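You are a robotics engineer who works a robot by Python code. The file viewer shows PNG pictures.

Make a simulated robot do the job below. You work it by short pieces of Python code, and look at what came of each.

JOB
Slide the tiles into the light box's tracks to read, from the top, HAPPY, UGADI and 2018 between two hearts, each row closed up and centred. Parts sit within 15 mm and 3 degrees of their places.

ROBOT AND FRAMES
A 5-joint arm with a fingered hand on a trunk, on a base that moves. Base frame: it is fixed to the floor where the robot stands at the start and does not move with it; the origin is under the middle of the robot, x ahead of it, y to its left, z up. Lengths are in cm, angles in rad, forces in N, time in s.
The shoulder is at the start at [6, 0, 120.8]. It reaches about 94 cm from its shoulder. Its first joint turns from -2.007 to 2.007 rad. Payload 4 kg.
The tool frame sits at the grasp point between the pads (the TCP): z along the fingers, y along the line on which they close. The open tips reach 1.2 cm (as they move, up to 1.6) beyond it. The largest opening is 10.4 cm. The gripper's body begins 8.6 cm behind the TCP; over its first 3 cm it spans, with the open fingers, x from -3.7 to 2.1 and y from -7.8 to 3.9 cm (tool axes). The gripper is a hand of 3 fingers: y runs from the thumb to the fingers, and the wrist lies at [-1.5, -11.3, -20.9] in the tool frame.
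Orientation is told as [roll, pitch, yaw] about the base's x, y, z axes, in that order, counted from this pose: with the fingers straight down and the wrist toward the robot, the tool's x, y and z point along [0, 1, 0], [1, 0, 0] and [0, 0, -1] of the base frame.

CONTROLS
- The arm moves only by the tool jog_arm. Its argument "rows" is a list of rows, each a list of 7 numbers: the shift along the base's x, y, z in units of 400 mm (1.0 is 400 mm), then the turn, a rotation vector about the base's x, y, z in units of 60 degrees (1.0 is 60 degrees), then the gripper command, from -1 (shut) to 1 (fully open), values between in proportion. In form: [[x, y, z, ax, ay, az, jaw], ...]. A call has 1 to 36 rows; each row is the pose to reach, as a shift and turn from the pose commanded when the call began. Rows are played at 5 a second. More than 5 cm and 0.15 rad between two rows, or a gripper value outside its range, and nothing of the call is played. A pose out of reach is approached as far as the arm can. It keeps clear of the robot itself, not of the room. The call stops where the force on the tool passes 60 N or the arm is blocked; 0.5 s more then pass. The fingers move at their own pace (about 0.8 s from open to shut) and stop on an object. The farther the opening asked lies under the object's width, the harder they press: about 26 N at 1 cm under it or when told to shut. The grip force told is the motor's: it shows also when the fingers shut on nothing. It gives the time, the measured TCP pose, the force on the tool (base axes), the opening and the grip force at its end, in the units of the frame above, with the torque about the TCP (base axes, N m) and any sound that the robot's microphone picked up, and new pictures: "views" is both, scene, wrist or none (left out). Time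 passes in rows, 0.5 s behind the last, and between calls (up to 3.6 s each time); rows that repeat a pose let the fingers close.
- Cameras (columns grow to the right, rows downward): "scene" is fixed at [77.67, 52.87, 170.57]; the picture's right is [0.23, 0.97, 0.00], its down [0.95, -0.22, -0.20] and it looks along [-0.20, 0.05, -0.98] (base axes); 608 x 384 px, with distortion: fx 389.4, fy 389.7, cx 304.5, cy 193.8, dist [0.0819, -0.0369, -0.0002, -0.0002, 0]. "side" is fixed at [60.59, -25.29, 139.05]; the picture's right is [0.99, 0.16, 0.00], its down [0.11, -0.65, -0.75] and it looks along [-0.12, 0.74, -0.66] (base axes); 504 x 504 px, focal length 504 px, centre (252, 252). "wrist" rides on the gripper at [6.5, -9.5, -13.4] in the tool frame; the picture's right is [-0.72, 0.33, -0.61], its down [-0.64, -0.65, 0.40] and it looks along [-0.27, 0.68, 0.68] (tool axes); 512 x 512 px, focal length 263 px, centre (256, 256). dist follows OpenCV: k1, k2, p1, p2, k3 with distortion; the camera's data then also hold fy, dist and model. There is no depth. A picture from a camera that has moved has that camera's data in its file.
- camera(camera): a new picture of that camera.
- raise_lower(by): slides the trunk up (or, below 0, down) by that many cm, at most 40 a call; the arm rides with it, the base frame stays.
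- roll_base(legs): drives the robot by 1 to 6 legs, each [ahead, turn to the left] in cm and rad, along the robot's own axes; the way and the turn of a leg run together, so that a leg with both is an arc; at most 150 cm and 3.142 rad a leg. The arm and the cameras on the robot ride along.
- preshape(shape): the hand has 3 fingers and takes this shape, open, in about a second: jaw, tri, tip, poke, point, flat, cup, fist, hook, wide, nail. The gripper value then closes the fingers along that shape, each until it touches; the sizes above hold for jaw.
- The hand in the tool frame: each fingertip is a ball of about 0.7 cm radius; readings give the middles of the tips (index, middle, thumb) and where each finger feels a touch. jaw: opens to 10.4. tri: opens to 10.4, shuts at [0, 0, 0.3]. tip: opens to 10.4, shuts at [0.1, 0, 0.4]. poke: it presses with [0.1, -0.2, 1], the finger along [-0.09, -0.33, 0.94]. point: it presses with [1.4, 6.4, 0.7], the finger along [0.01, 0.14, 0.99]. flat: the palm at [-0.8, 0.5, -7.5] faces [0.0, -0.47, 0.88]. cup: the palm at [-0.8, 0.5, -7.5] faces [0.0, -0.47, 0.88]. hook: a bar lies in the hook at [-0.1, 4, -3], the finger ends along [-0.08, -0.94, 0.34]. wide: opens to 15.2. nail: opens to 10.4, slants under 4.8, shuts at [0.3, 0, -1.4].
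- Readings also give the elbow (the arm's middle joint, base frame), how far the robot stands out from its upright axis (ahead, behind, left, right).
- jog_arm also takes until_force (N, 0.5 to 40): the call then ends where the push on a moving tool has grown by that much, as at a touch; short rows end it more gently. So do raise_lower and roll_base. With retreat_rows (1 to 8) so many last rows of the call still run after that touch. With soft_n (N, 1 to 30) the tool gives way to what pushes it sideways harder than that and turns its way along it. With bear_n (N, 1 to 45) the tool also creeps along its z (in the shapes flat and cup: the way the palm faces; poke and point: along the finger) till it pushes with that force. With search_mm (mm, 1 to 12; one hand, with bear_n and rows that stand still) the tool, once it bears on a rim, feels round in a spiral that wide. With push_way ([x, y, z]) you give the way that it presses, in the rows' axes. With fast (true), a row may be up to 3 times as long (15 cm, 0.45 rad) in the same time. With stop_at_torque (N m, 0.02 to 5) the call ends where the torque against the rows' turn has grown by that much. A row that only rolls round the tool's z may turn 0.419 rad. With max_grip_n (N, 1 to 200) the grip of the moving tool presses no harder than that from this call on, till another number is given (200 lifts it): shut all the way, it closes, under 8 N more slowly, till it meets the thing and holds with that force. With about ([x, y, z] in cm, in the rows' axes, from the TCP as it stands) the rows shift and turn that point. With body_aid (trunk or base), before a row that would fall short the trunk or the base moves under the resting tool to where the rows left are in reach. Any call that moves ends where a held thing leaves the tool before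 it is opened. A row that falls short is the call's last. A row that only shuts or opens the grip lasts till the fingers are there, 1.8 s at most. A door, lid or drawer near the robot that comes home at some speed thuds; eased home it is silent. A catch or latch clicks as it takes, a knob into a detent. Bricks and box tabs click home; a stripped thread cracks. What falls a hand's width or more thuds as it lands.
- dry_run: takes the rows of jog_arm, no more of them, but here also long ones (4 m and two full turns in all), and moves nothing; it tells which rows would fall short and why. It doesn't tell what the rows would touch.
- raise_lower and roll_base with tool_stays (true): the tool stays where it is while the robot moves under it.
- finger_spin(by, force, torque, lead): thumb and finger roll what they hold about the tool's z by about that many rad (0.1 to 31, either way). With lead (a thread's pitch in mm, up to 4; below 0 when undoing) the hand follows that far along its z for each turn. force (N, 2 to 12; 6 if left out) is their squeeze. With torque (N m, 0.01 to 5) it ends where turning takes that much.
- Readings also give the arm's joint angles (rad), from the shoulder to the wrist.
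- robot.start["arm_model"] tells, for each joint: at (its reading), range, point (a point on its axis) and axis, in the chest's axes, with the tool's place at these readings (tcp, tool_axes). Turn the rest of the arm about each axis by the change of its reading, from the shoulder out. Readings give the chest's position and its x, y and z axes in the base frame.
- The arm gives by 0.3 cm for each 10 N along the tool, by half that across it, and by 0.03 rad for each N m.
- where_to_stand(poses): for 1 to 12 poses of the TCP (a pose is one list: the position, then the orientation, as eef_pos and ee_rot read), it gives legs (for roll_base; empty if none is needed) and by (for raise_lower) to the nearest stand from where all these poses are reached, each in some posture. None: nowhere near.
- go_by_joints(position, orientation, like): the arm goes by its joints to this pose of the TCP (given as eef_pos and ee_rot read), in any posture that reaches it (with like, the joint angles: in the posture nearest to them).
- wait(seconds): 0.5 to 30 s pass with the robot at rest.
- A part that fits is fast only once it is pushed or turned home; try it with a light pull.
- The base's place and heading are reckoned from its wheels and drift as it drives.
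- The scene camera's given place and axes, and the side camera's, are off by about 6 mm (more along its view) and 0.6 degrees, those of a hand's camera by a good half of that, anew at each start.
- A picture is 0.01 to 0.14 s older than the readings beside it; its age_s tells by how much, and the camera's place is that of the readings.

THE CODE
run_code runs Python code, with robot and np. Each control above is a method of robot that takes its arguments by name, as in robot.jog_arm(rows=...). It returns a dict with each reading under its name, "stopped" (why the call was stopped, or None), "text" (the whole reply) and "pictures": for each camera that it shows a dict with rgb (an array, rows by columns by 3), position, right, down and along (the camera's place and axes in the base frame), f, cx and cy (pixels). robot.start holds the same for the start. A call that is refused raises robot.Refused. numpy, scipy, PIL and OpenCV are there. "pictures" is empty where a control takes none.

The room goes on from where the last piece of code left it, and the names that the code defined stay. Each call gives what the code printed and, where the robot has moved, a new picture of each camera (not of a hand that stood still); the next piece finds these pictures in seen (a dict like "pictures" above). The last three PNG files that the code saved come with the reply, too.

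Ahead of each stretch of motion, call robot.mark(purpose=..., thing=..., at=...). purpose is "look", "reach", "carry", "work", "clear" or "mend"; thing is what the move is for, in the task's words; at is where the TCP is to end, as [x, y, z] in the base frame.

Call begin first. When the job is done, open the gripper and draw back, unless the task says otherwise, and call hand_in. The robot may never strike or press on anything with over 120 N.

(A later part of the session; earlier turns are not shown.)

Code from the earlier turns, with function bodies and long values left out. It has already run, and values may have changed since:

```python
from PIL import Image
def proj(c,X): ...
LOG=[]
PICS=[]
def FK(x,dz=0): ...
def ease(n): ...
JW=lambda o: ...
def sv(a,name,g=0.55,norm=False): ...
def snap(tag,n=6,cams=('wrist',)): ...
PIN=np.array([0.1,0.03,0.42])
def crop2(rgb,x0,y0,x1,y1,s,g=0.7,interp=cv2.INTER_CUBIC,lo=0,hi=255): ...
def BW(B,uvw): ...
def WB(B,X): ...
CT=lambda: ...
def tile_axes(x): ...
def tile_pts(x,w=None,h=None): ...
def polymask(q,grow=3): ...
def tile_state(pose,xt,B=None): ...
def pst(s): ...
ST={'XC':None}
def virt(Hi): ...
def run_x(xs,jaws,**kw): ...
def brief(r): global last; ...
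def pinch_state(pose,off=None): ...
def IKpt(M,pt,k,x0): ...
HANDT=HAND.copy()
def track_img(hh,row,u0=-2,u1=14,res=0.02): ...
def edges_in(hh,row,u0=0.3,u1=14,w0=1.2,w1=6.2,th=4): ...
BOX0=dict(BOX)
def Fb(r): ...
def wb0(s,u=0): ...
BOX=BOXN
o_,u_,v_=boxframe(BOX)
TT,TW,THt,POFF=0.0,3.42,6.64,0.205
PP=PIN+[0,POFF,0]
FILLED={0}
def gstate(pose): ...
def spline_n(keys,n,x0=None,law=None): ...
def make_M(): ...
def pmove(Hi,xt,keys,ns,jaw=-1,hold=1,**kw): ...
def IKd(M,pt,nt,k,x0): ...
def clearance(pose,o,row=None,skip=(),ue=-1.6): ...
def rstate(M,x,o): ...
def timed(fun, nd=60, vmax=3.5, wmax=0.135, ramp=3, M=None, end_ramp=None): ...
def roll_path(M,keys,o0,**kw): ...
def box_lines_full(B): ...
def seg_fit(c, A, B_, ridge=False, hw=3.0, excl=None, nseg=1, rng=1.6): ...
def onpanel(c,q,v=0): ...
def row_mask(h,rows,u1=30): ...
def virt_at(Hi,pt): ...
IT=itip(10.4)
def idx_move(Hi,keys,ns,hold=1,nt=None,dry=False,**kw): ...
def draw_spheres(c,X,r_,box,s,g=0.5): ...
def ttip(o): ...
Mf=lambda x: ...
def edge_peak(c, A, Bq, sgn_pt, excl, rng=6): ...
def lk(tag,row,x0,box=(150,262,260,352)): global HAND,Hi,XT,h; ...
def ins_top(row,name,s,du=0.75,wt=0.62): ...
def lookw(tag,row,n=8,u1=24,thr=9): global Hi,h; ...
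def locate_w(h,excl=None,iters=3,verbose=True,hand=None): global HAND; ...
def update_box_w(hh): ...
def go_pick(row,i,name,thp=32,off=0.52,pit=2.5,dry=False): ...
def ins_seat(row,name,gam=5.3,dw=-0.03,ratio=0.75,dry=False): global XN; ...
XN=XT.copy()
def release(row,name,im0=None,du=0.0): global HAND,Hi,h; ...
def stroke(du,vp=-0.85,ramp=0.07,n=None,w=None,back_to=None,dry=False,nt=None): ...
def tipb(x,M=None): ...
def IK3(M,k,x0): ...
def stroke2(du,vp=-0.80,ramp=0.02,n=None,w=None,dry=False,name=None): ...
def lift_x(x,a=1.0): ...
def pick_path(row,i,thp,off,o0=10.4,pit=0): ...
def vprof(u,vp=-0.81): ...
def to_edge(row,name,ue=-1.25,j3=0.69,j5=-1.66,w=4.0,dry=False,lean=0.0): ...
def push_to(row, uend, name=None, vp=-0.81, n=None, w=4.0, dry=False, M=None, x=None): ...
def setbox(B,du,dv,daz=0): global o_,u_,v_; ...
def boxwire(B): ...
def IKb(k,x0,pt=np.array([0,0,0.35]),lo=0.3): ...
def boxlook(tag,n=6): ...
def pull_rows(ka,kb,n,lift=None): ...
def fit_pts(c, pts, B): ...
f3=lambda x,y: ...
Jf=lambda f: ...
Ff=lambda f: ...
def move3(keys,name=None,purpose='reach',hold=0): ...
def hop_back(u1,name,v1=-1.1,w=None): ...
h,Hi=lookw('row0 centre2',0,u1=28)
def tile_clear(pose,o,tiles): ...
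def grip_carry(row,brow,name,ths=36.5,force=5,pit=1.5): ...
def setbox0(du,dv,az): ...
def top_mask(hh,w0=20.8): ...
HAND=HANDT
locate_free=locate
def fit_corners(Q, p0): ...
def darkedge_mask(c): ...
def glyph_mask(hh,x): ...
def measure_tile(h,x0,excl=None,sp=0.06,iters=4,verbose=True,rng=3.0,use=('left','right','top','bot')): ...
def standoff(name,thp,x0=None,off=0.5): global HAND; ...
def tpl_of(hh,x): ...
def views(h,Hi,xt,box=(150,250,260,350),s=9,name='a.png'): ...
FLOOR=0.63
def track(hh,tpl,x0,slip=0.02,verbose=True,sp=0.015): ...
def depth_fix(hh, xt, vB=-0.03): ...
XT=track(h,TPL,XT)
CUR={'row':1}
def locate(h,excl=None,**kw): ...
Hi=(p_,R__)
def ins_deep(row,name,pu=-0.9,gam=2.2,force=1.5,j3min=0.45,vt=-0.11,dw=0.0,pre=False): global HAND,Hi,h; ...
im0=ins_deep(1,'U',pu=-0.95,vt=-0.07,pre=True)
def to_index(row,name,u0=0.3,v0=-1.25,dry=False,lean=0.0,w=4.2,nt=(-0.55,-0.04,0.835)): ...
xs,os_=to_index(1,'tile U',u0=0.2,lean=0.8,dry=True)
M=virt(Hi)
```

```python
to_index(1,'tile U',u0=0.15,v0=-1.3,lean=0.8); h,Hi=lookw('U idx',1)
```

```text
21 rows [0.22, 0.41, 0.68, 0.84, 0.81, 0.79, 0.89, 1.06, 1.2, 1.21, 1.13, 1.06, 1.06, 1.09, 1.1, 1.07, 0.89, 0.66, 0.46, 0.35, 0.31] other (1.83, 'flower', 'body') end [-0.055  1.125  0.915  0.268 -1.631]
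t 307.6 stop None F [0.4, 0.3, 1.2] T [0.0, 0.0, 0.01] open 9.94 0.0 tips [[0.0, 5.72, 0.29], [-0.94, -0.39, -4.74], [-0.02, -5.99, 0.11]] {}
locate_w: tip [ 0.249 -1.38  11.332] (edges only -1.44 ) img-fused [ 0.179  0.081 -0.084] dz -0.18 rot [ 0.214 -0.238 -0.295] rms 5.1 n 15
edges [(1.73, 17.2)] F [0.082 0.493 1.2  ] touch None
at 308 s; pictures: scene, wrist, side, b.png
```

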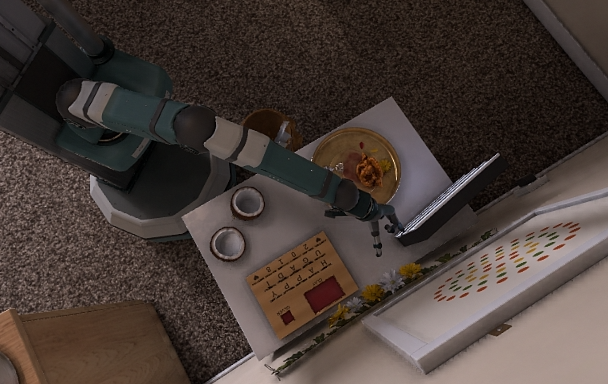

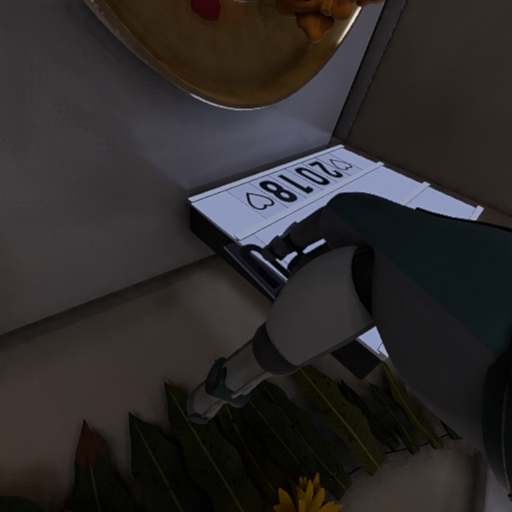

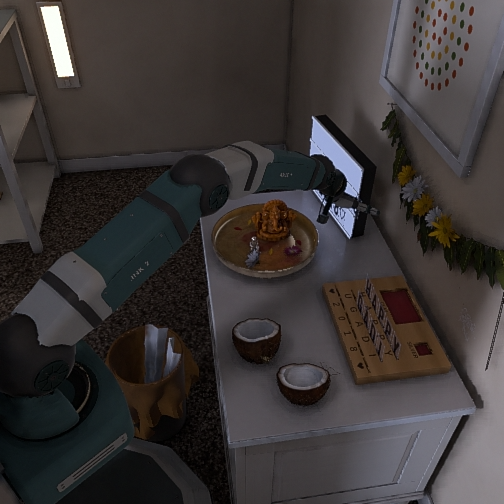

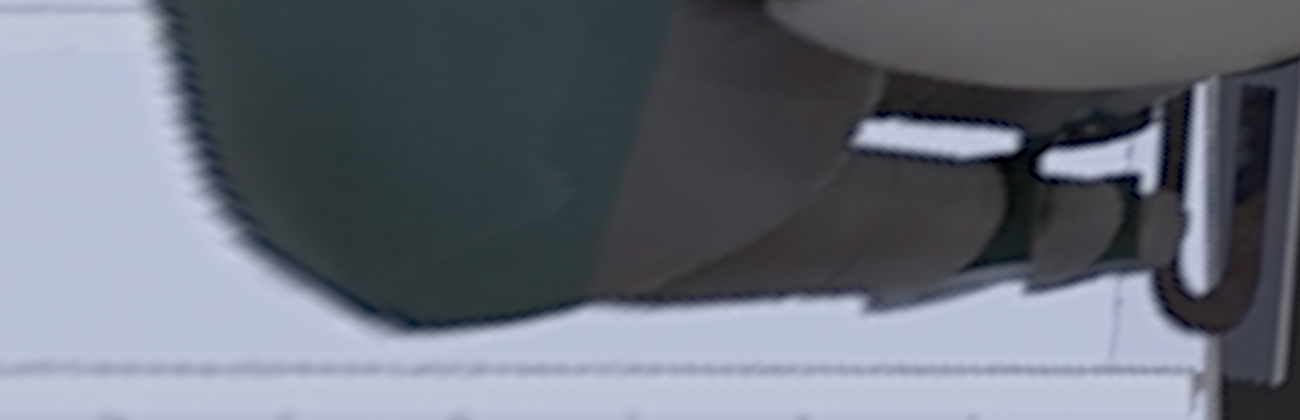

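```python
stroke2(4.9,vp=-0.78,ramp=0.0,name='tile U',n=7)
h,Hi=lookw('U pushed',1)
```

```text
10 rows, end [-0.1    1.186  0.915  0.018 -1.631] n [-0.397 -0.008  0.918] [(1.13, 'lips', 'mPIP'), (1.36, 'panel', 'mPIP'), (4.38, 'ganesha', 'body'), (5.76, 'leaves', 'ttip')]
t 310.1 stop None F [-1.0, -0.1, -0.4] T [0.03, -0.03, -0.03] open 9.68 0.1 tips [[-0.02, 5.83, 0.22], [-0.94, -0.39, -4.74], [-0.02, -5.99, 0.11]] {}
locate_w: tip [ 5.217 -0.951 11.344] (edges only -0.99 ) img-fused [ 0.126 -0.076 -0.089] dz -0.22 rot [ 0.26  -0.335 -0.834] rms 5.1 n 16
edges [(1.61, 19.0), (5.01, 22.0)] F [ 0.371 -0.934 -0.4  ] touch None
at 311 s; pictures: scene, wrist, side, b.png
```

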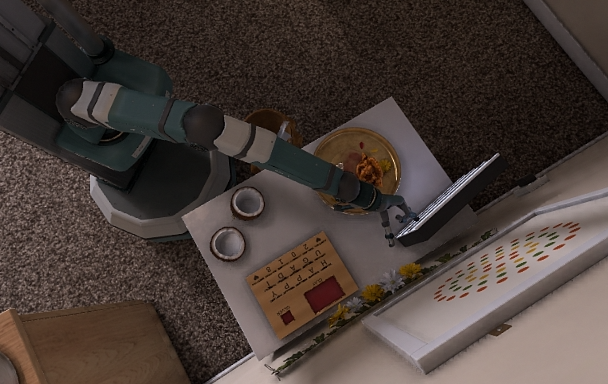

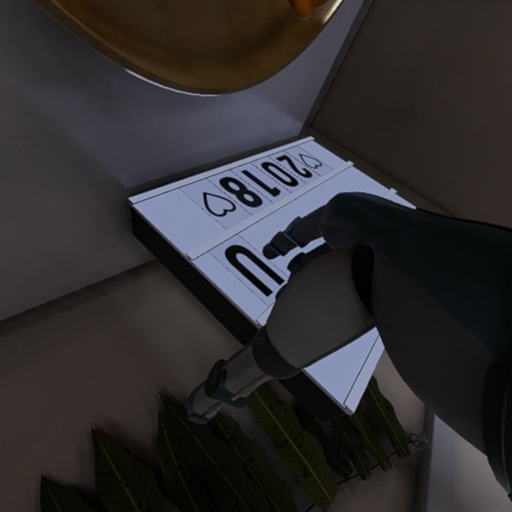

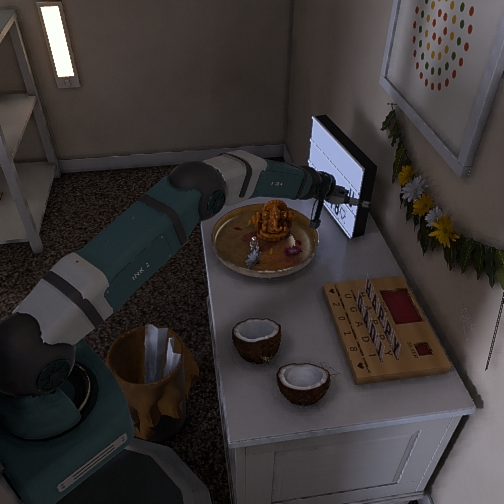

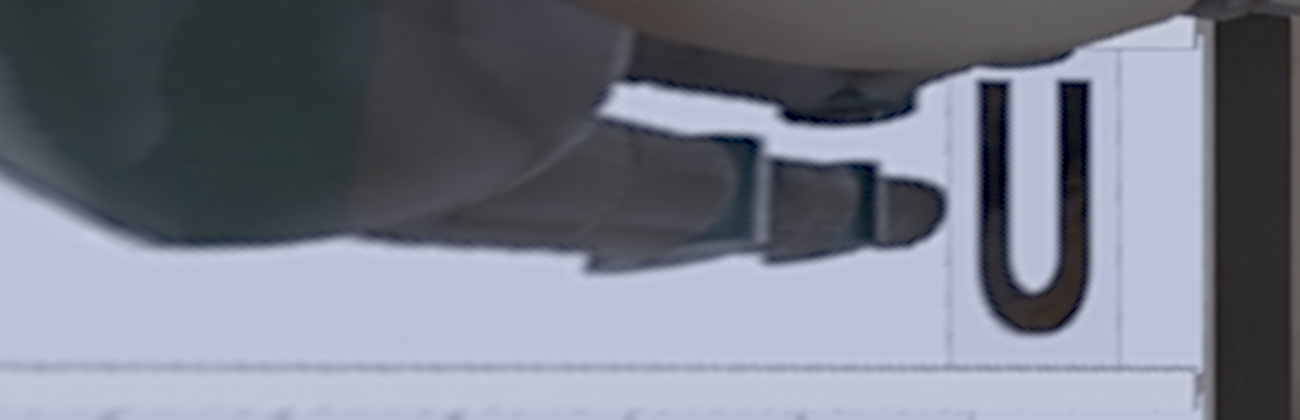

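```python
def stroke2(du,vp=-0.80,ramp=0.02,n=None,w=None,dry=False,name=None):
    M=virt_at(Hi,IT); x=ST['XC']; k0=tipb(x,M); w=k0[2] if w is None else w
    cosf=lambda n:(1-np.cos(np.arange(1,n+1)/n*np.pi))/2
    K=[]; u0=k0[0]
    if vp-k0[1]>0.03:
        m=1 if vp-k0[1]<0.12 else 2 if vp-k0[1]<0.4 else 3; f=np.sin(np.arange(1,m+1)/m*np.pi/2)
        K+=[(k0[0]+0.05*a,k0[1]+(vp-k0[1])*a,k0[2]+(w-k0[2])*a) for a in f]; u0+=0.05
    n=n or max(3,int(round(2.5+abs(du)*1.0)))
    K+=[(u0+du*a,vp+ramp*(0.3*a+0.7*a**3),w) for a in cosf(n)]; xs=[]
    for k in K: x=IK3(M,np.array(k),x); xs.append(x)
    cl=clearance(M(x),10.4,skip=[('panel','itip')]); print(len(xs),'rows, end',x,cl[:3]); assert cl[0][0]>0.4
    if dry: return xs
    if name: robot.mark(purpose='work',thing=name,at=[float(v) for v in FK(xs[-1])[0]])
    return run_x(xs,1.0)
Hi=update_box_w(h)
hop_back(0.75,'tile U',w=11.2); h,Hi=lookw('U edge',1)
```

```text
box now: shift [0.262 1.359] az 27.68
t 312.7 stop None F [-0.4, -0.2, 0.1] T [0.02, -0.02, 0.0] open 9.67 0.0 tips [[-0.02, 5.83, 0.22], [-0.94, -0.39, -4.74], [0.04, -6.01, 0.18]] {}
locate_w: tip [ 0.787 -1.011 11.26 ] (edges only -1.04 ) img-fused [ 0.091  0.06  -0.028] dz -0.13 rot [ 0.225 -0.286 -0.485] rms 4.2 n 17
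edges [(1.61, 18.8), (4.99, 19.3)] F [ 0.009 -0.447  0.1  ] touch None
at 313 s; pictures: scene, wrist, side, b.png
```

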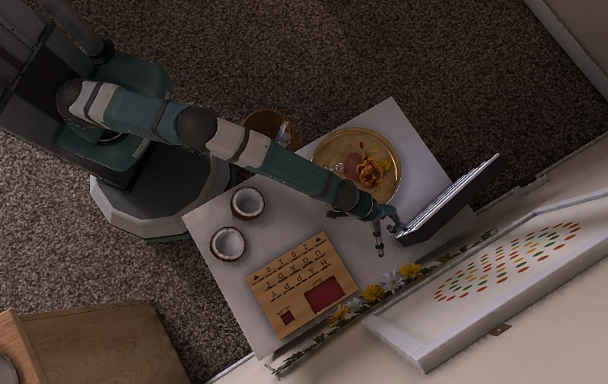

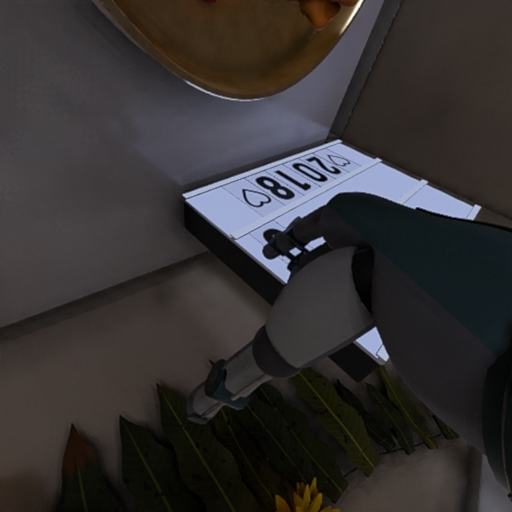

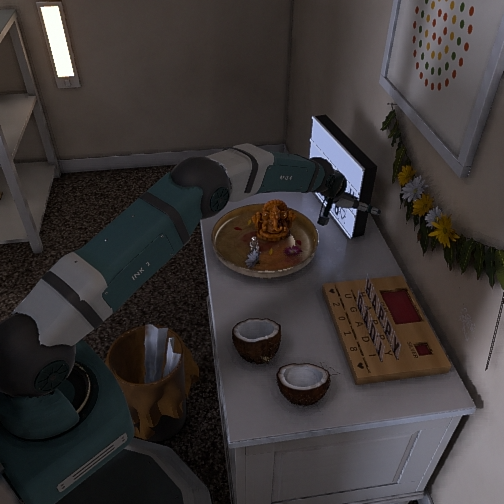

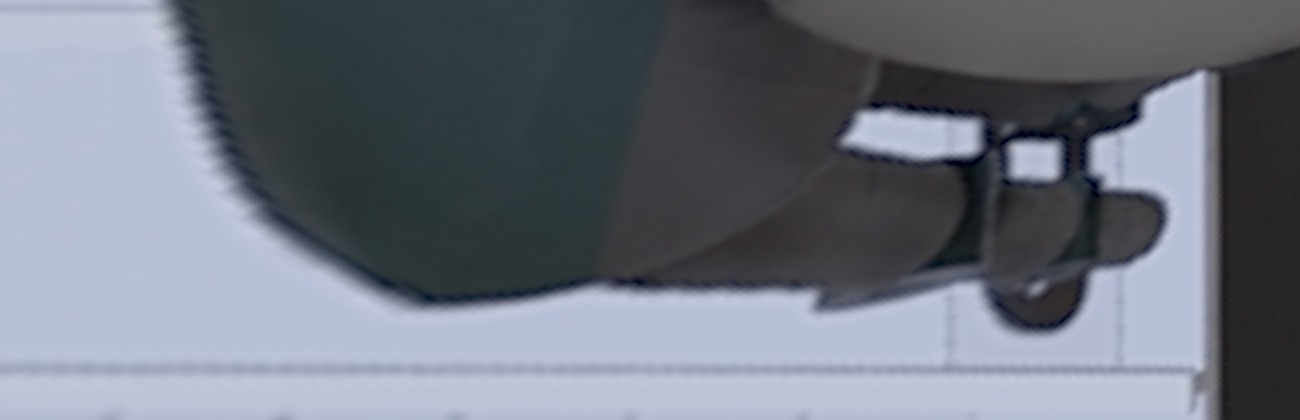

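```python
stroke2(1.65,vp=-0.81,ramp=0.03,name='tile U',n=4)
h,Hi=lookw('U pushed2',1)
```

```text
6 rows, end [-0.073  1.157  0.915  0.138 -1.631] [(0.9, 'lips', 'mPIP'), (1.13, 'panel', 'mPIP'), (5.19, 'leaves', 'ttip')]
t 314.9 stop None F [-0.7, 0.3, 0.0] T [0.02, 0.01, 0.0] open 9.67 0.2 tips [[-0.02, 5.83, 0.22], [-0.94, -0.39, -4.74], [0.04, -6.01, 0.18]] {}
locate_w: tip [ 2.435 -0.874 11.185] (edges only -0.89 ) img-fused [ 0.028  0.005 -0.056] dz -0.15 rot [ 0.172 -0.345 -0.472] rms 4.7 n 17
edges [(2.15, 19.8), (5.53, 19.2)] F [ 0.591 -0.481  0.   ] touch None
at 316 s; pictures: scene, wrist, side, b.png
```

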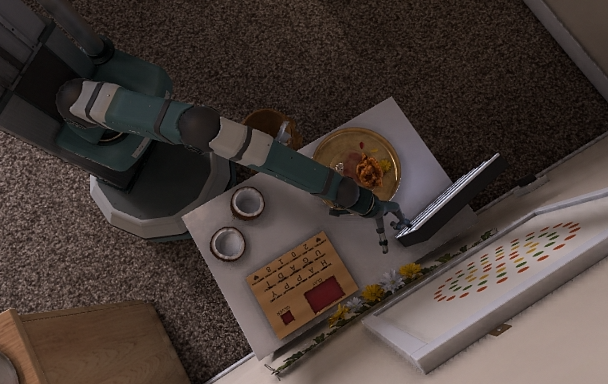

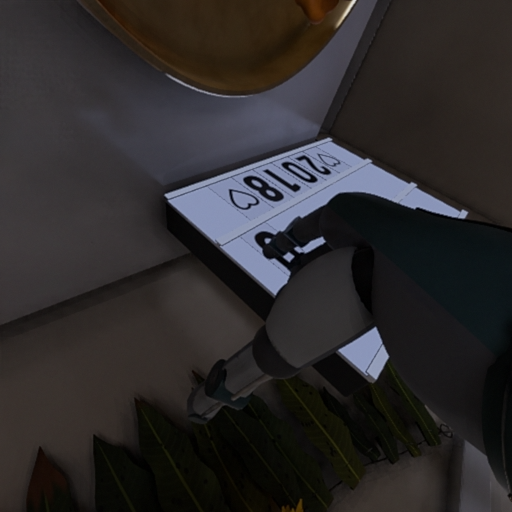

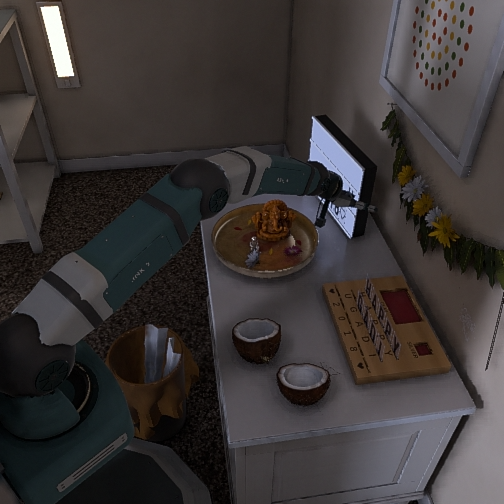

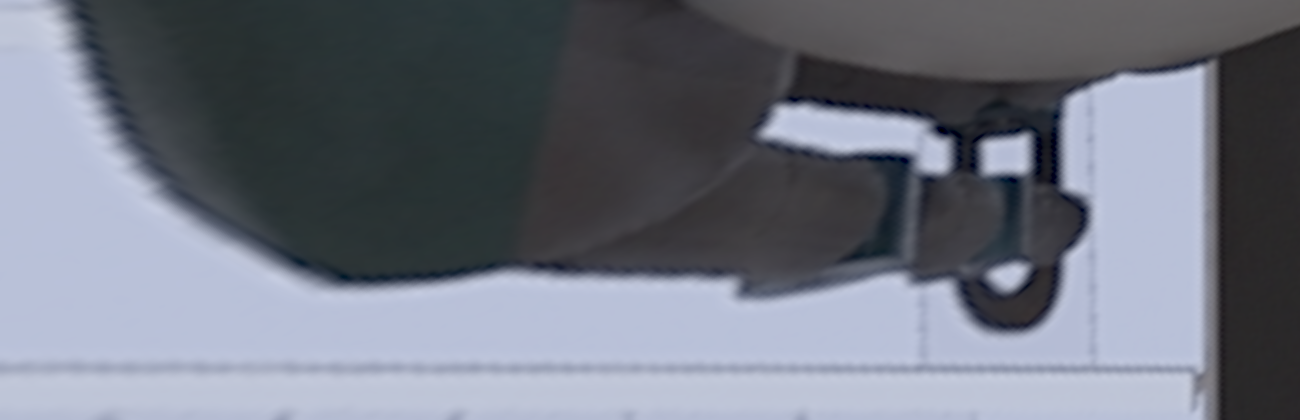

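```python
stroke2(1.1,vp=-0.80,ramp=0.05,name='tile U',n=3)
h,Hi=lookw('U pushed3',1)
```

```text
4 rows, end [-0.084  1.172  0.915  0.078 -1.631] [(0.99, 'lips', 'mPIP'), (1.22, 'panel', 'mPIP'), (5.22, 'ganesha', 'body')]
t 316.9 stop None F [-0.8, 0.5, -0.5] T [-0.01, 0.0, 0.03] open 9.6 0.1 tips [[-0.02, 5.83, 0.22], [-0.94, -0.39, -4.74], [0.04, -6.01, 0.18]] {'touch': [[-0.4, 6.03, 0.69], None, None]}
locate_w: tip [ 3.681 -0.95  11.285] (edges only -0.96 ) img-fused [ 0.167 -0.179 -0.039] dz -0.15 rot [ 0.232 -0.312 -0.859] rms 4.8 n 17
edges [] F [ 0.814 -0.476 -0.5  ] touch [[-0.4, 6.03, 0.69], None, None]
at 318 s; pictures: scene, wrist, side, b.png
```

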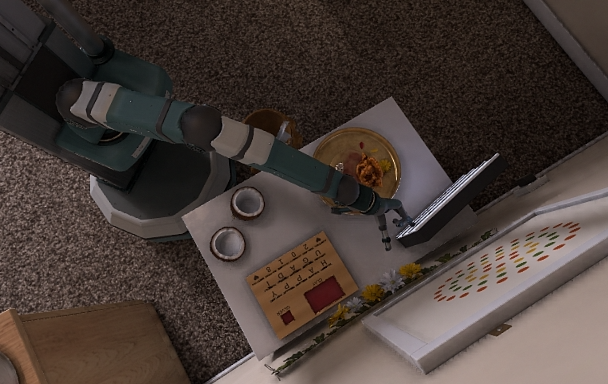

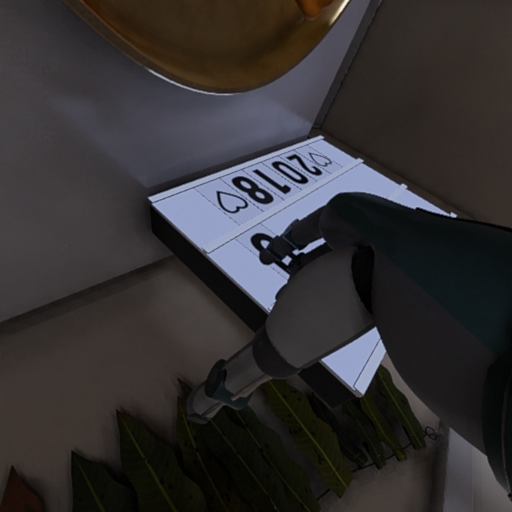

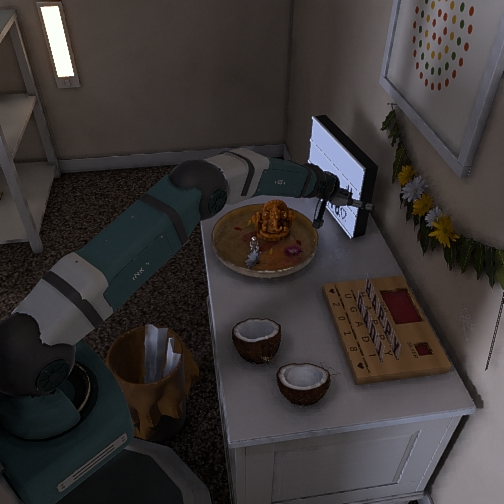

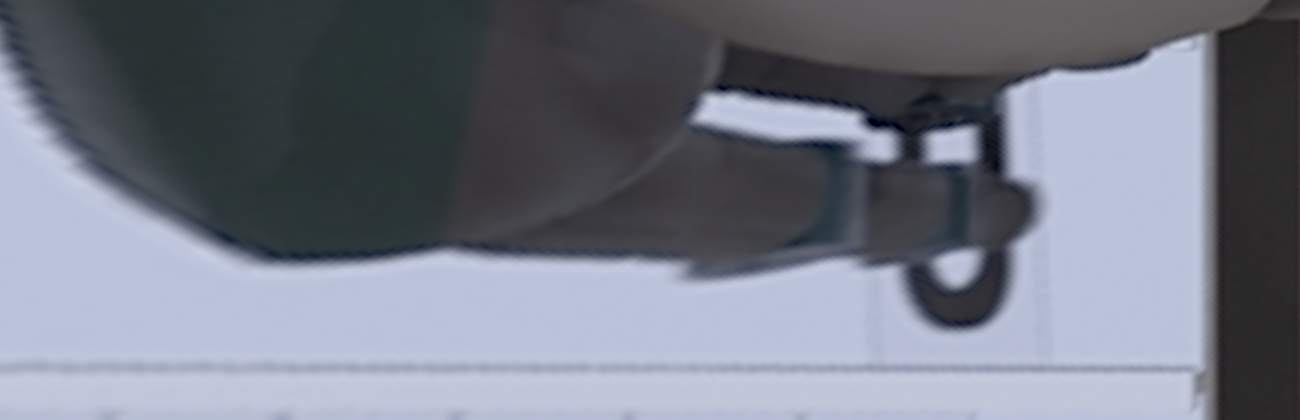

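```python
h,Hi=lookw('U pushed3b',1); print(WB(BOX0,o_))
```

```text
locate_w: tip [ 3.745 -1.186 11.286] (edges only -1.19 ) img-fused [ 0.244 -0.432 -0.044] dz -0.17 rot [ 0.257 -0.32  -1.52 ] rms 3.9 n 17
edges [(3.07, 18.7), (6.45, 16.6)] F [ 0.814 -0.476 -0.5  ] touch [[-0.4, 6.03, 0.69], None, None]
[0.262 1.359 0.   ]
at 320 s; pictures: b.png
```

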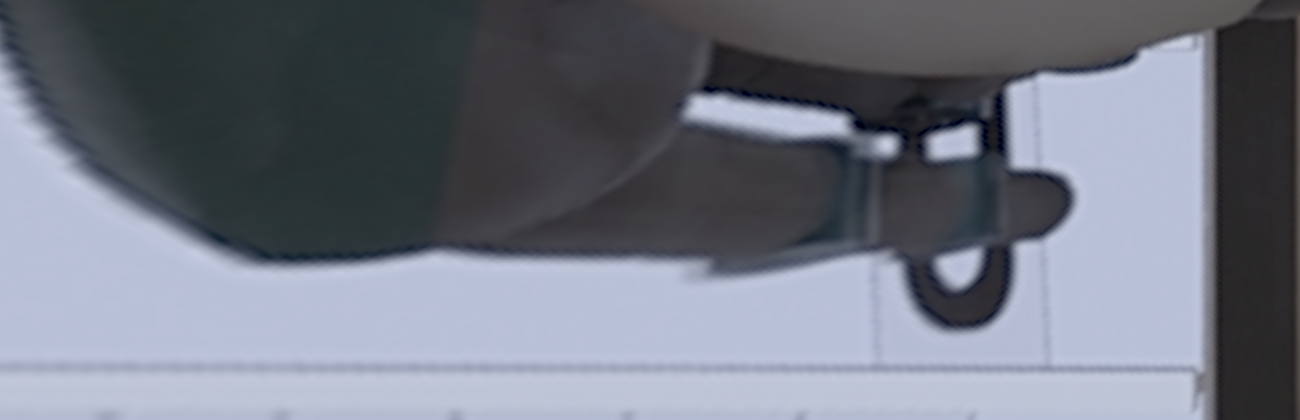

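```python
hn=snap('U check',4,cams=('wrist','side'))
A=[hh for hh in PICS if hh['tag'] in('U pushed2','U pushed3','U pushed3b','U check')]
Image.fromarray(np.hstack([crop2(hh['w']['rgb'],235,200,345,310,4,0.5) for hh in A])).save('a.png')
Image.fromarray(np.hstack([crop2(hh['w']['rgb'],130,120,400,450,2,0.5) for hh in (A[0],A[2],A[3])])).save('b.png')
print(LOG[-1]['text'])
```

```text
time: 316.9
eef_pos: [71.3, 82.16, 64.35]
ee_rot: [-1.107, 0.388, 2.066]
force: [-0.8, 0.5, -0.5]
torque: [-0.01, 0.0, 0.03]
opening: 9.6
finger_force: 0.1
shape: tip
fingertips: [[-0.02, 5.83, 0.22], [-0.94, -0.39, -4.74], [0.04, -6.01, 0.18]]
touch: [[-0.4, 6.03, 0.69], -, -]
joint angles: [-0.082, 1.169, 0.0, 0.92, 0.0, 0.073, -1.635]
elbow: [41.55, 39.7, 92.81]
joints allow a turn about the tool's z of: [0.349, 0.0]
trunk travel left (down, up): [-34.1, 64.9]
robot x, y, heading: [21.04, 7.34, 0.948]
stands out: [93.8, 28.6, 32.6, 32.6]
chest position: [21.34, 7.01, 83.18]
chest axes: [[0.5847, 0.8112, 0.0], [-0.8112, 0.5847, -0.0001], [-0.0001, 0.0001, 1.0]]
at 320 s; pictures: a.png, b.png
```

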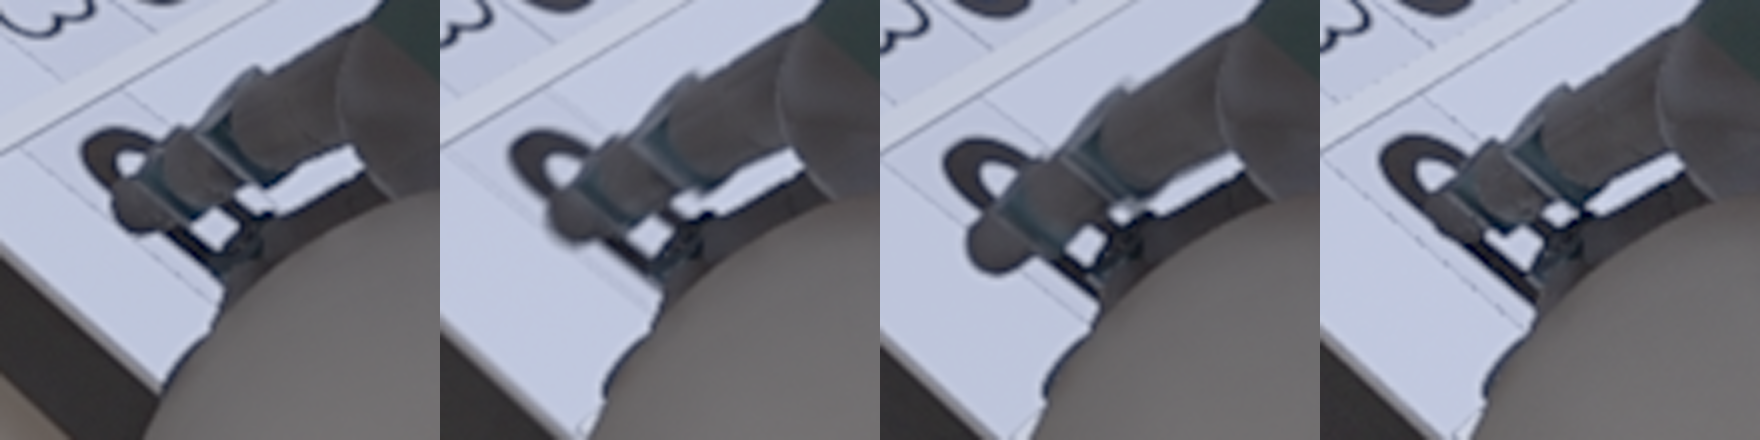

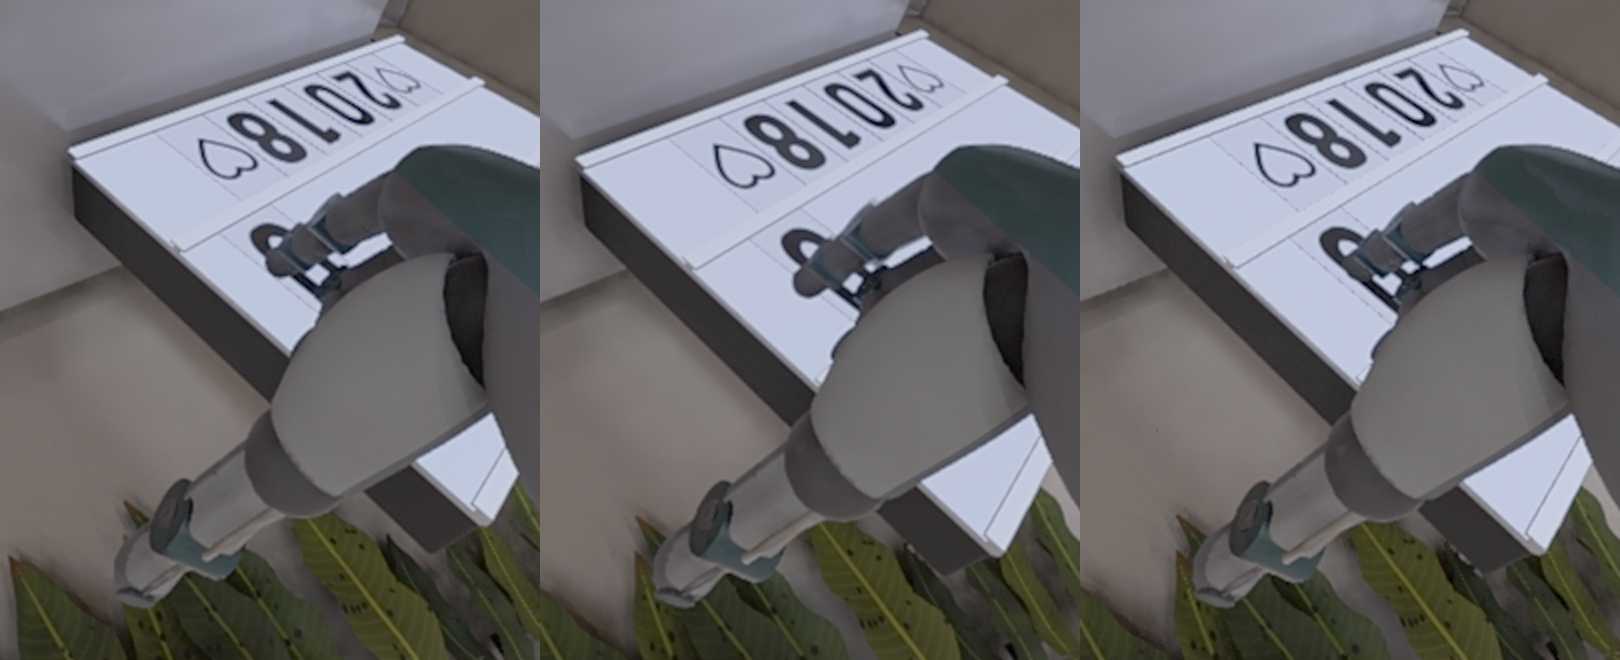

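```python
h,Hi=lookw('U pushed3c',1); Hi=update_box_w(h); print(edges_in(h,0,0.3,28,0.62,1.15,9))
```

```text
locate_w: tip [ 3.706 -1.131 11.292] (edges only -1.12 ) img-fused [ 0.21  -0.385 -0.035] dz -0.16 rot [ 0.26  -0.312 -1.549] rms 4.4 n 17
edges [(3.03, 24.6), (6.43, 17.0)] F [ 0.814 -0.476 -0.5  ] touch [[-0.4, 6.03, 0.69], None, None]
box now: shift [0.167 1.846] az 28.68
[(np.float64(4.55), 19.6), (np.float64(7.99), 25.9), (np.float64(11.43), 21.5), (np.float64(14.87), 19.3), (np.float64(18.37), 16.0), (np.float64(21.85), 13.7)]
at 320 s; pictures: b.png
```

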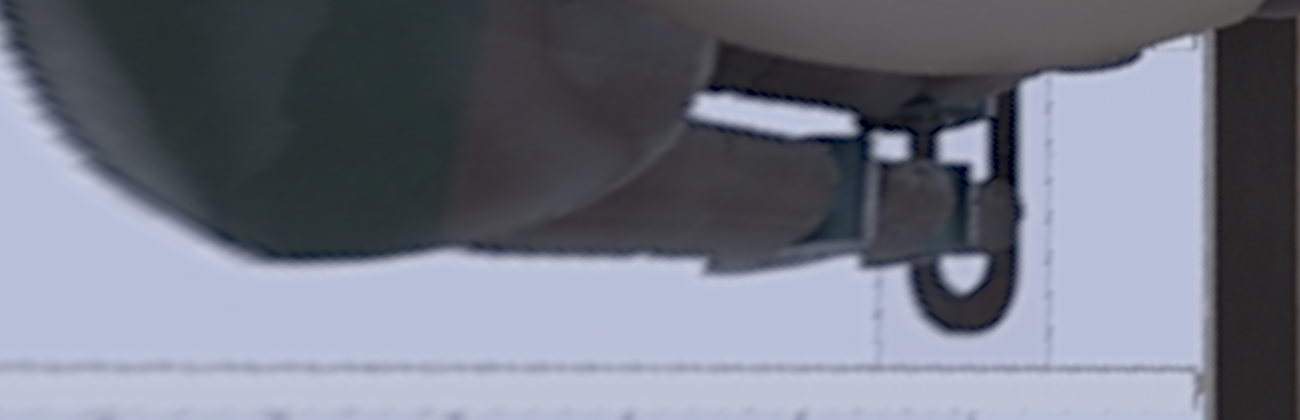

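```python
hp=go_pick(1,1,'tile G',thp=32,off=0.48,pit=2.5)
```

```text
27 rows; least clearance [(1.27, 'panel', 'itip'), (1.82, 'panel', 'itip'), (2.21, 'panel', 'itip')] first [-0.021 -0.379 -0.43 ]
t 326.3 stop None F [-0.8, 0.7, -0.1] T [-0.02, 0.01, 0.04] open 1.6 0.0 tips [[0.03, 1.41, 0.38], [-0.94, -0.39, -4.74], [0.03, -1.68, 0.27]] {}
  measured-planned [ 0.082 -0.057  0.045 -0.363 -0.08   0.08 ]
  pinch [ 86.804  29.164  57.406  31.981   2.521 -14.017]
at 326 s; pictures: scene, wrist, side, a.png
```

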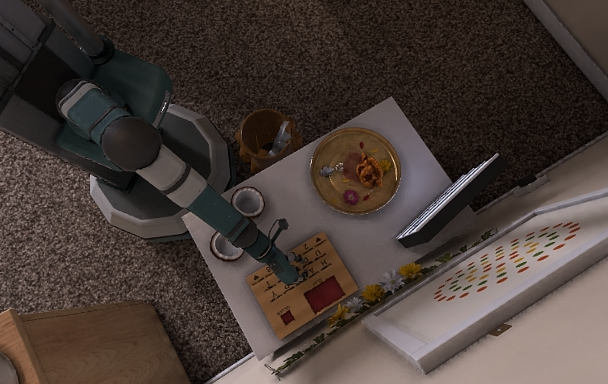

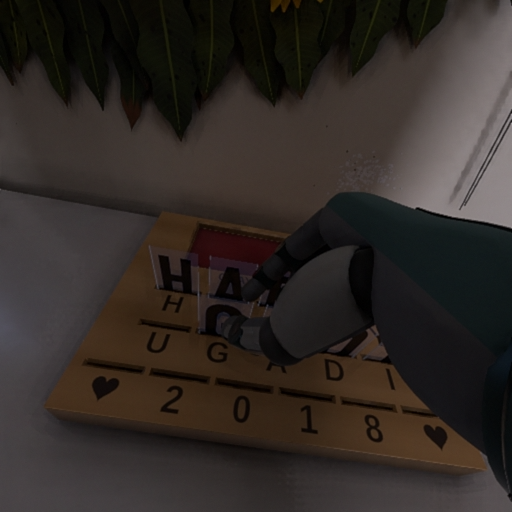

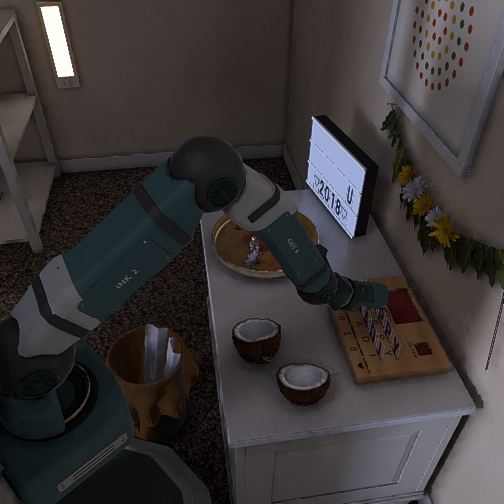

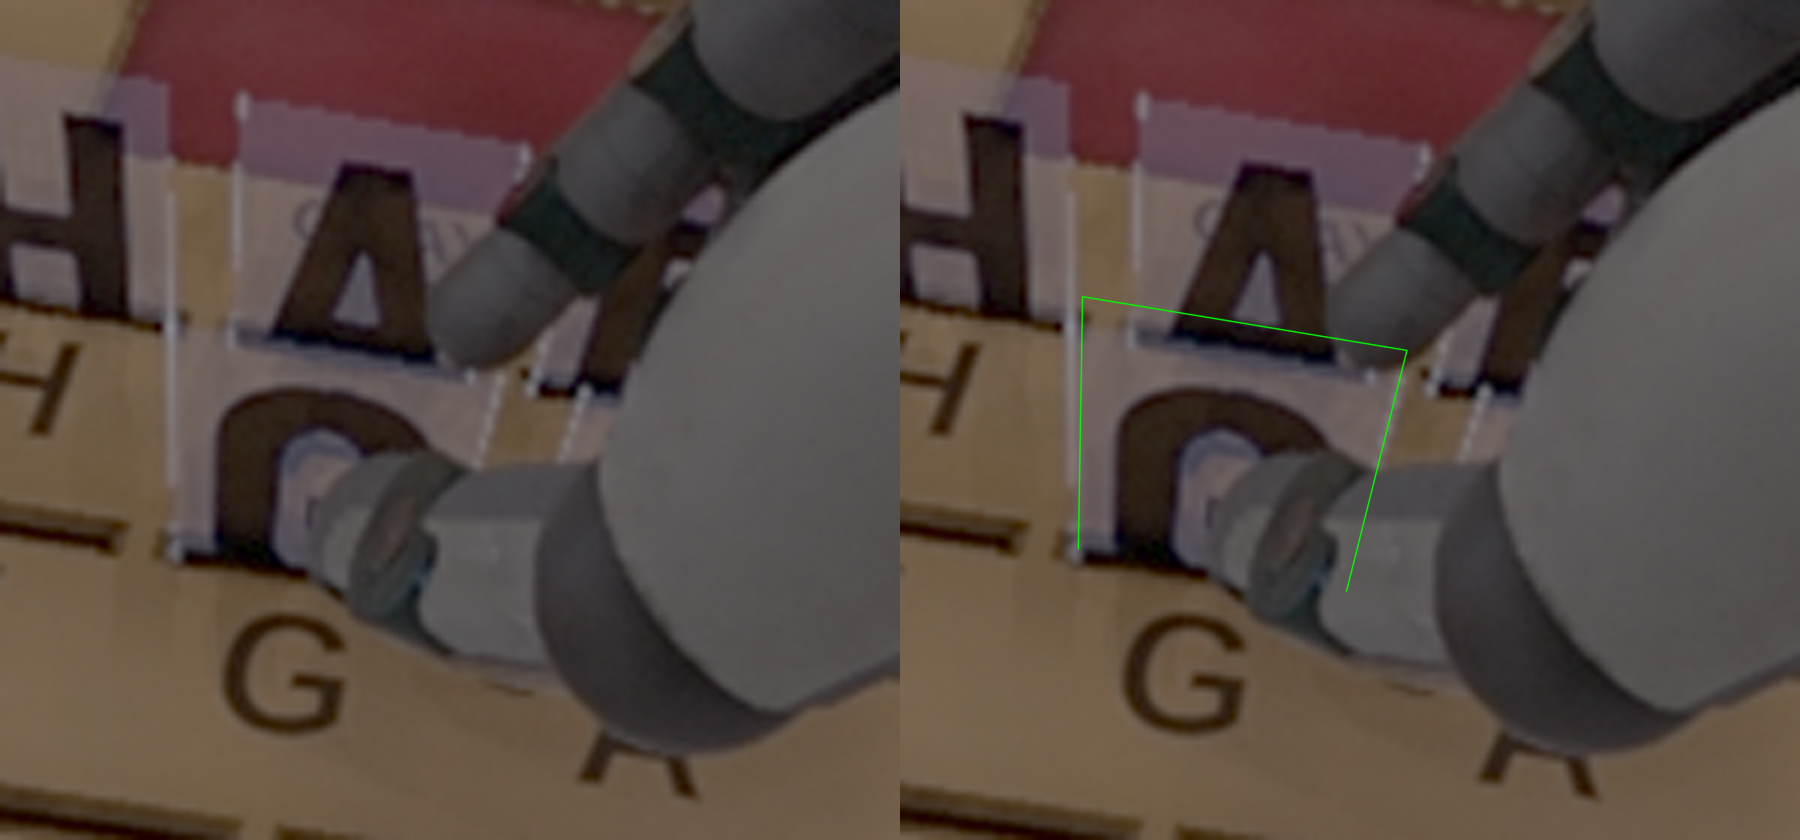

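```python
def grip_carry(row,brow,name,ths=36.8,force=5,pit=1.5,ue=-5.4):
    x=ST['XC']; ST['M']=make_M(); g=gstate(FK(x))[:5]; M=ST['M']; z0=row*BOX['pitch']; CUR['row']=row
    def key(k): return gstate(FK(IKpt(M,PP,np.array(k),x)))[:5]
    end=key((ue,-0.7,6.75+z0,ths,pit)); pre=key((ue-2.5,-1.9,7.7+z0,ths,pit-0.2))
    keys=[g+[0,0,1.9,0,0],g+[0,0.4,3.3,0,0]]
    Lm=max(g[1]+3.5,38.5); keys+=[np.array([g[0]-0.2,Lm,g[2]+3.8+(0.45 if Lm-g[1]<6 else 0.62)*z0+0.6,g[3]*.6+ths*.4,0.5*(g[4]+pit)])]
    keys+=[pre,end]
    dist=sum(np.linalg.norm((np.array(b)-np.array(a))[:3]) for a,b in zip([g]+keys[:-1],keys)); n=int(np.clip(9+dist/3.2,16,30))
    u=np.arange(1,n+1)/n; law=u**3*(10-15*u+6*u*u)*0.6+0.4*ease(n)
    xs=spline_n(keys,n,law=law)
    cl=sorted([[c_ for c_ in clearance(M(x_),0.0) if c_[1] not in('btiles','board')][0] for x_ in xs]); print(n,'rows; clearance',cl[:2]); assert cl[0][0]>1.0
    run_x([x]*4,[JW(1.0),-1,-1,-1],max_grip_n=force)
    if last.get('touch') is None or last['touch'][0] is None or last['touch'][2] is None: print('NO TOUCH'); return None
    robot.mark(purpose='carry',thing=name,at=[float(v) for v in BW(BOX,(-1.1,-0.3,6.5+z0))])
    run_x(xs+xs[-1:],-1); return True
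if grip_carry(1,1,'tile G'): hs,Hi,XT,TPL=standoff('G',32,off=0.46)
```

```text
18 rows; clearance [(2.04, 'flower', 'iMCP'), (2.07, 'flower', 'iMCP')]
t 328.2 stop None F [0.6, -0.9, 0.1] T [0.02, -0.01, 0.03] open 0.01 5.3 tips [[0.02, 0.35, 0.35], [-0.93, -0.39, -5.23], [0.06, -0.67, 0.22]] {'mean force': [0.01, 0.15, 0.01], 'touch': [[0.11, 0.07, 0.38], None, [0.14, -0.1, 0.31]]}
t 332.1 stop None F [-0.3, -0.2, 0.0] T [-0.03, -0.01, 0.02] open 0.01 4.8 tips [[0.02, 0.35, 0.35], [-0.88, -0.23, -5.63], [0.06, -0.67, 0.22]] {'touch': [[0.13, 0.03, 0.27], None, [0.12, -0.17, 0.35]]}
locate: rms 6.0 pinch in box [-5.356 -1.013 13.961] img-fused [ 0.011 -0.105  0.08 ] rot [ 0.073 -0.081 -0.246]
  measured-planned [ 0.059 -0.092 -0.007 -0.289 -0.221  0.018]
box now: shift [0.152 1.773] az 28.92
tile: ypr [11.209 -4.354 -9.299] grip [0.495 1.157 0.036] prior 0.009 chi2 0.7 sd [0.352 0.169] 0.044 edge sd {'left': 0.11, 'right': 0.26, 'top': 0.14, 'bot': 0.09}
pinch [ -5.311  -0.873  13.777  36.916   1.465 -15.316]
  T [-2.485 -0.704 15.16 ]  B [-1.96  -0.675  8.541]  BR [-5.36 -0.88  8.27]  TR [-5.89 -0.91 14.89]  P [-5.304 -0.871 13.776]  gamma 4.54  yaw -3.38  pitch -0.02
at 332 s; pictures: scene, wrist, side, a.png
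```

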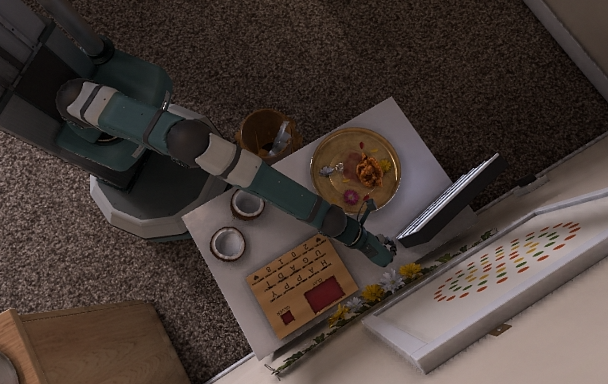

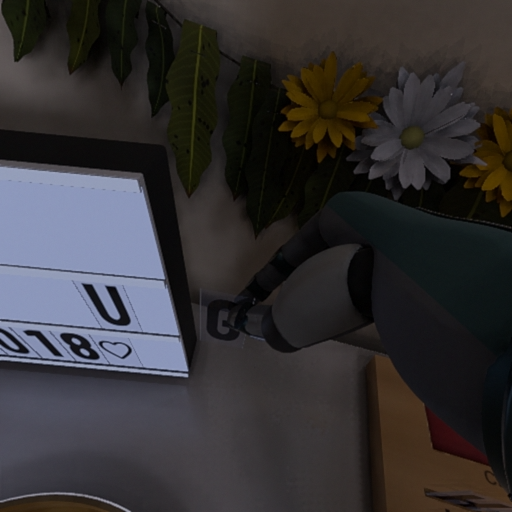

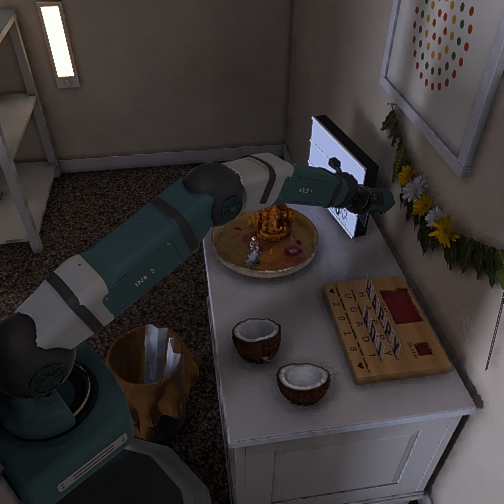

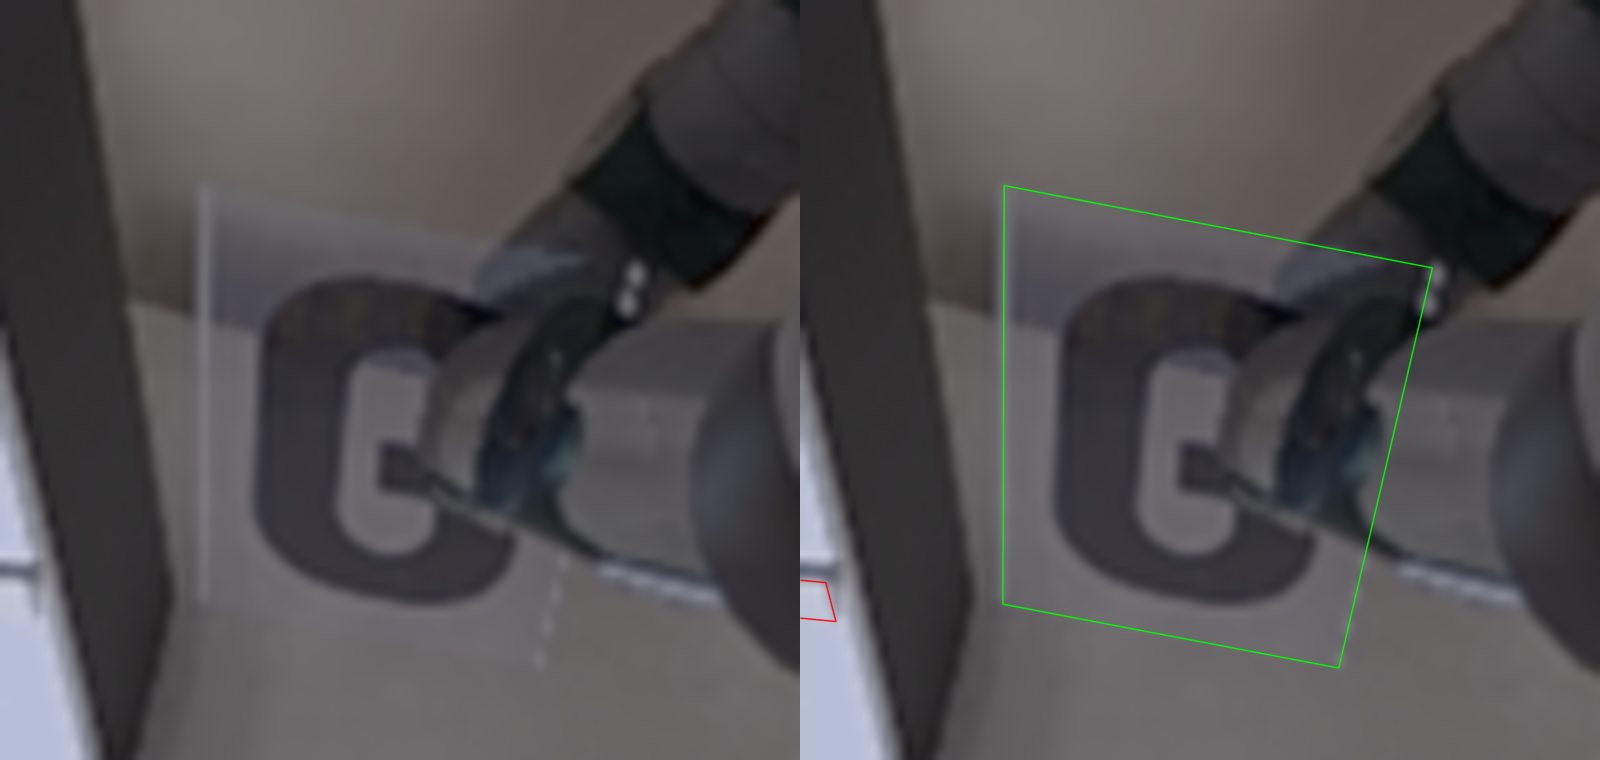

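```python
def lk(tag,row,x0,box=(150,262,260,352),fix=0.7):
    global h,Hi,XT,HAND
    HAND=HANDT; hh=snap(tag,8); TM=polymask(proj(CT(),tile_pts(x0)[0]),3)|row_mask(hh,FILLED|{row})
    Hi=locate(hh,TM); XT=track(hh,TPL,x0); hh['xt']=XT; h=hh; z=np.array([0,0,7.16*row])
    defl=tile_state(Hi,XN)['B'][1]-tile_state(Hi,XT)['B'][1]; p_,R_,t_=depth_fix(hh,XT); print('  deflection %.2f, ray shift for flush %.2f'%(defl,t_))
    if defl>0.08 and abs(t_)<0.4: Hi=(Hi[0]+fix*(p_-Hi[0]),R_); hh['img']=Hi
    s=tile_state(Hi,XT); sh=lambda s:pst({k:(v-z if np.ndim(v) else v) for k,v in s.items() if k not in('BR','TR')})
    sh(s); print('  natural:'); sn=tile_state(Hi,XN); sh(sn); print('  wb0 %.3f natural %.3f'%(wb0(s)-z[2],wb0(sn)-z[2]),'F',Fb(last),'hand',pinch_state(Hi)[3:]); views(hh,Hi,XT,box,8); return s
s=ins_seat(1,'G',dw=0.03)
```

```text
natural yaw -2.1 pitch 1.6, press to B.v 0.18 hand [ 37.947   2.648 -14.172] j3 0.8744115952580114
t 334.3 stop None F [0.0, -0.5, 0.2] T [-0.03, 0.01, -0.01] open 0.01 4.8 tips [[0.15, 0.39, 0.36], [-0.88, -0.23, -5.63], [0.11, -0.83, 0.26]] {'touch': [[0.11, -0.14, 0.39], None, [0.18, -0.24, 0.48]]}
planned:
  T [-0.277 -0.    14.46 ]  B [0.33 0.18 7.85]  BR [-3.07  0.05  7.53]  TR [-3.68 -0.13 14.14]  P [-3.081 -0.078 13.038]  gamma 5.3  yaw -2.14  pitch 1.35
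locate: rms 6.0 pinch in box [-3.104 -0.247 13.297] img-fused [ 0.015 -0.162  0.066] rot [ 0.071 -0.116 -0.107]
track: ypr [10.713 -5.839 -8.735] grip [0.467 1.152 0.028] n 125 / 173 rms px 0.16 [('left', 1, [-0.0, -0.7]), ('left', 5, [-0.8, -0.7]), ('right', 0, [-0.0, -0.1]), ('top', 0, [0.1, 0.1]), ('top', 5, [-0.3, -0.1]), ('bot', 0, [-0.0, 0.1]), ('bot', 5, [-0.2, 0.1])]
  deflection 0.14, ray shift for flush -0.09
  T [-0.255 -0.019  7.439]  B [ 0.402 -0.018  0.831]  P [-3.077 -0.139  6.   ]  gamma 5.67  yaw -2.33  pitch -0.22
  natural:
  T [-0.267 -0.055  7.411]  B [0.313 0.121 0.799]  P [-3.077 -0.131  6.001]  gamma 5.06  yaw -2.08  pitch 1.34
  wb0 0.791 natural 0.771 F [-0.438 -0.242  0.2  ] hand [ 37.708   2.68  -14.158]
at 334 s; pictures: scene, wrist, side, a.png
```

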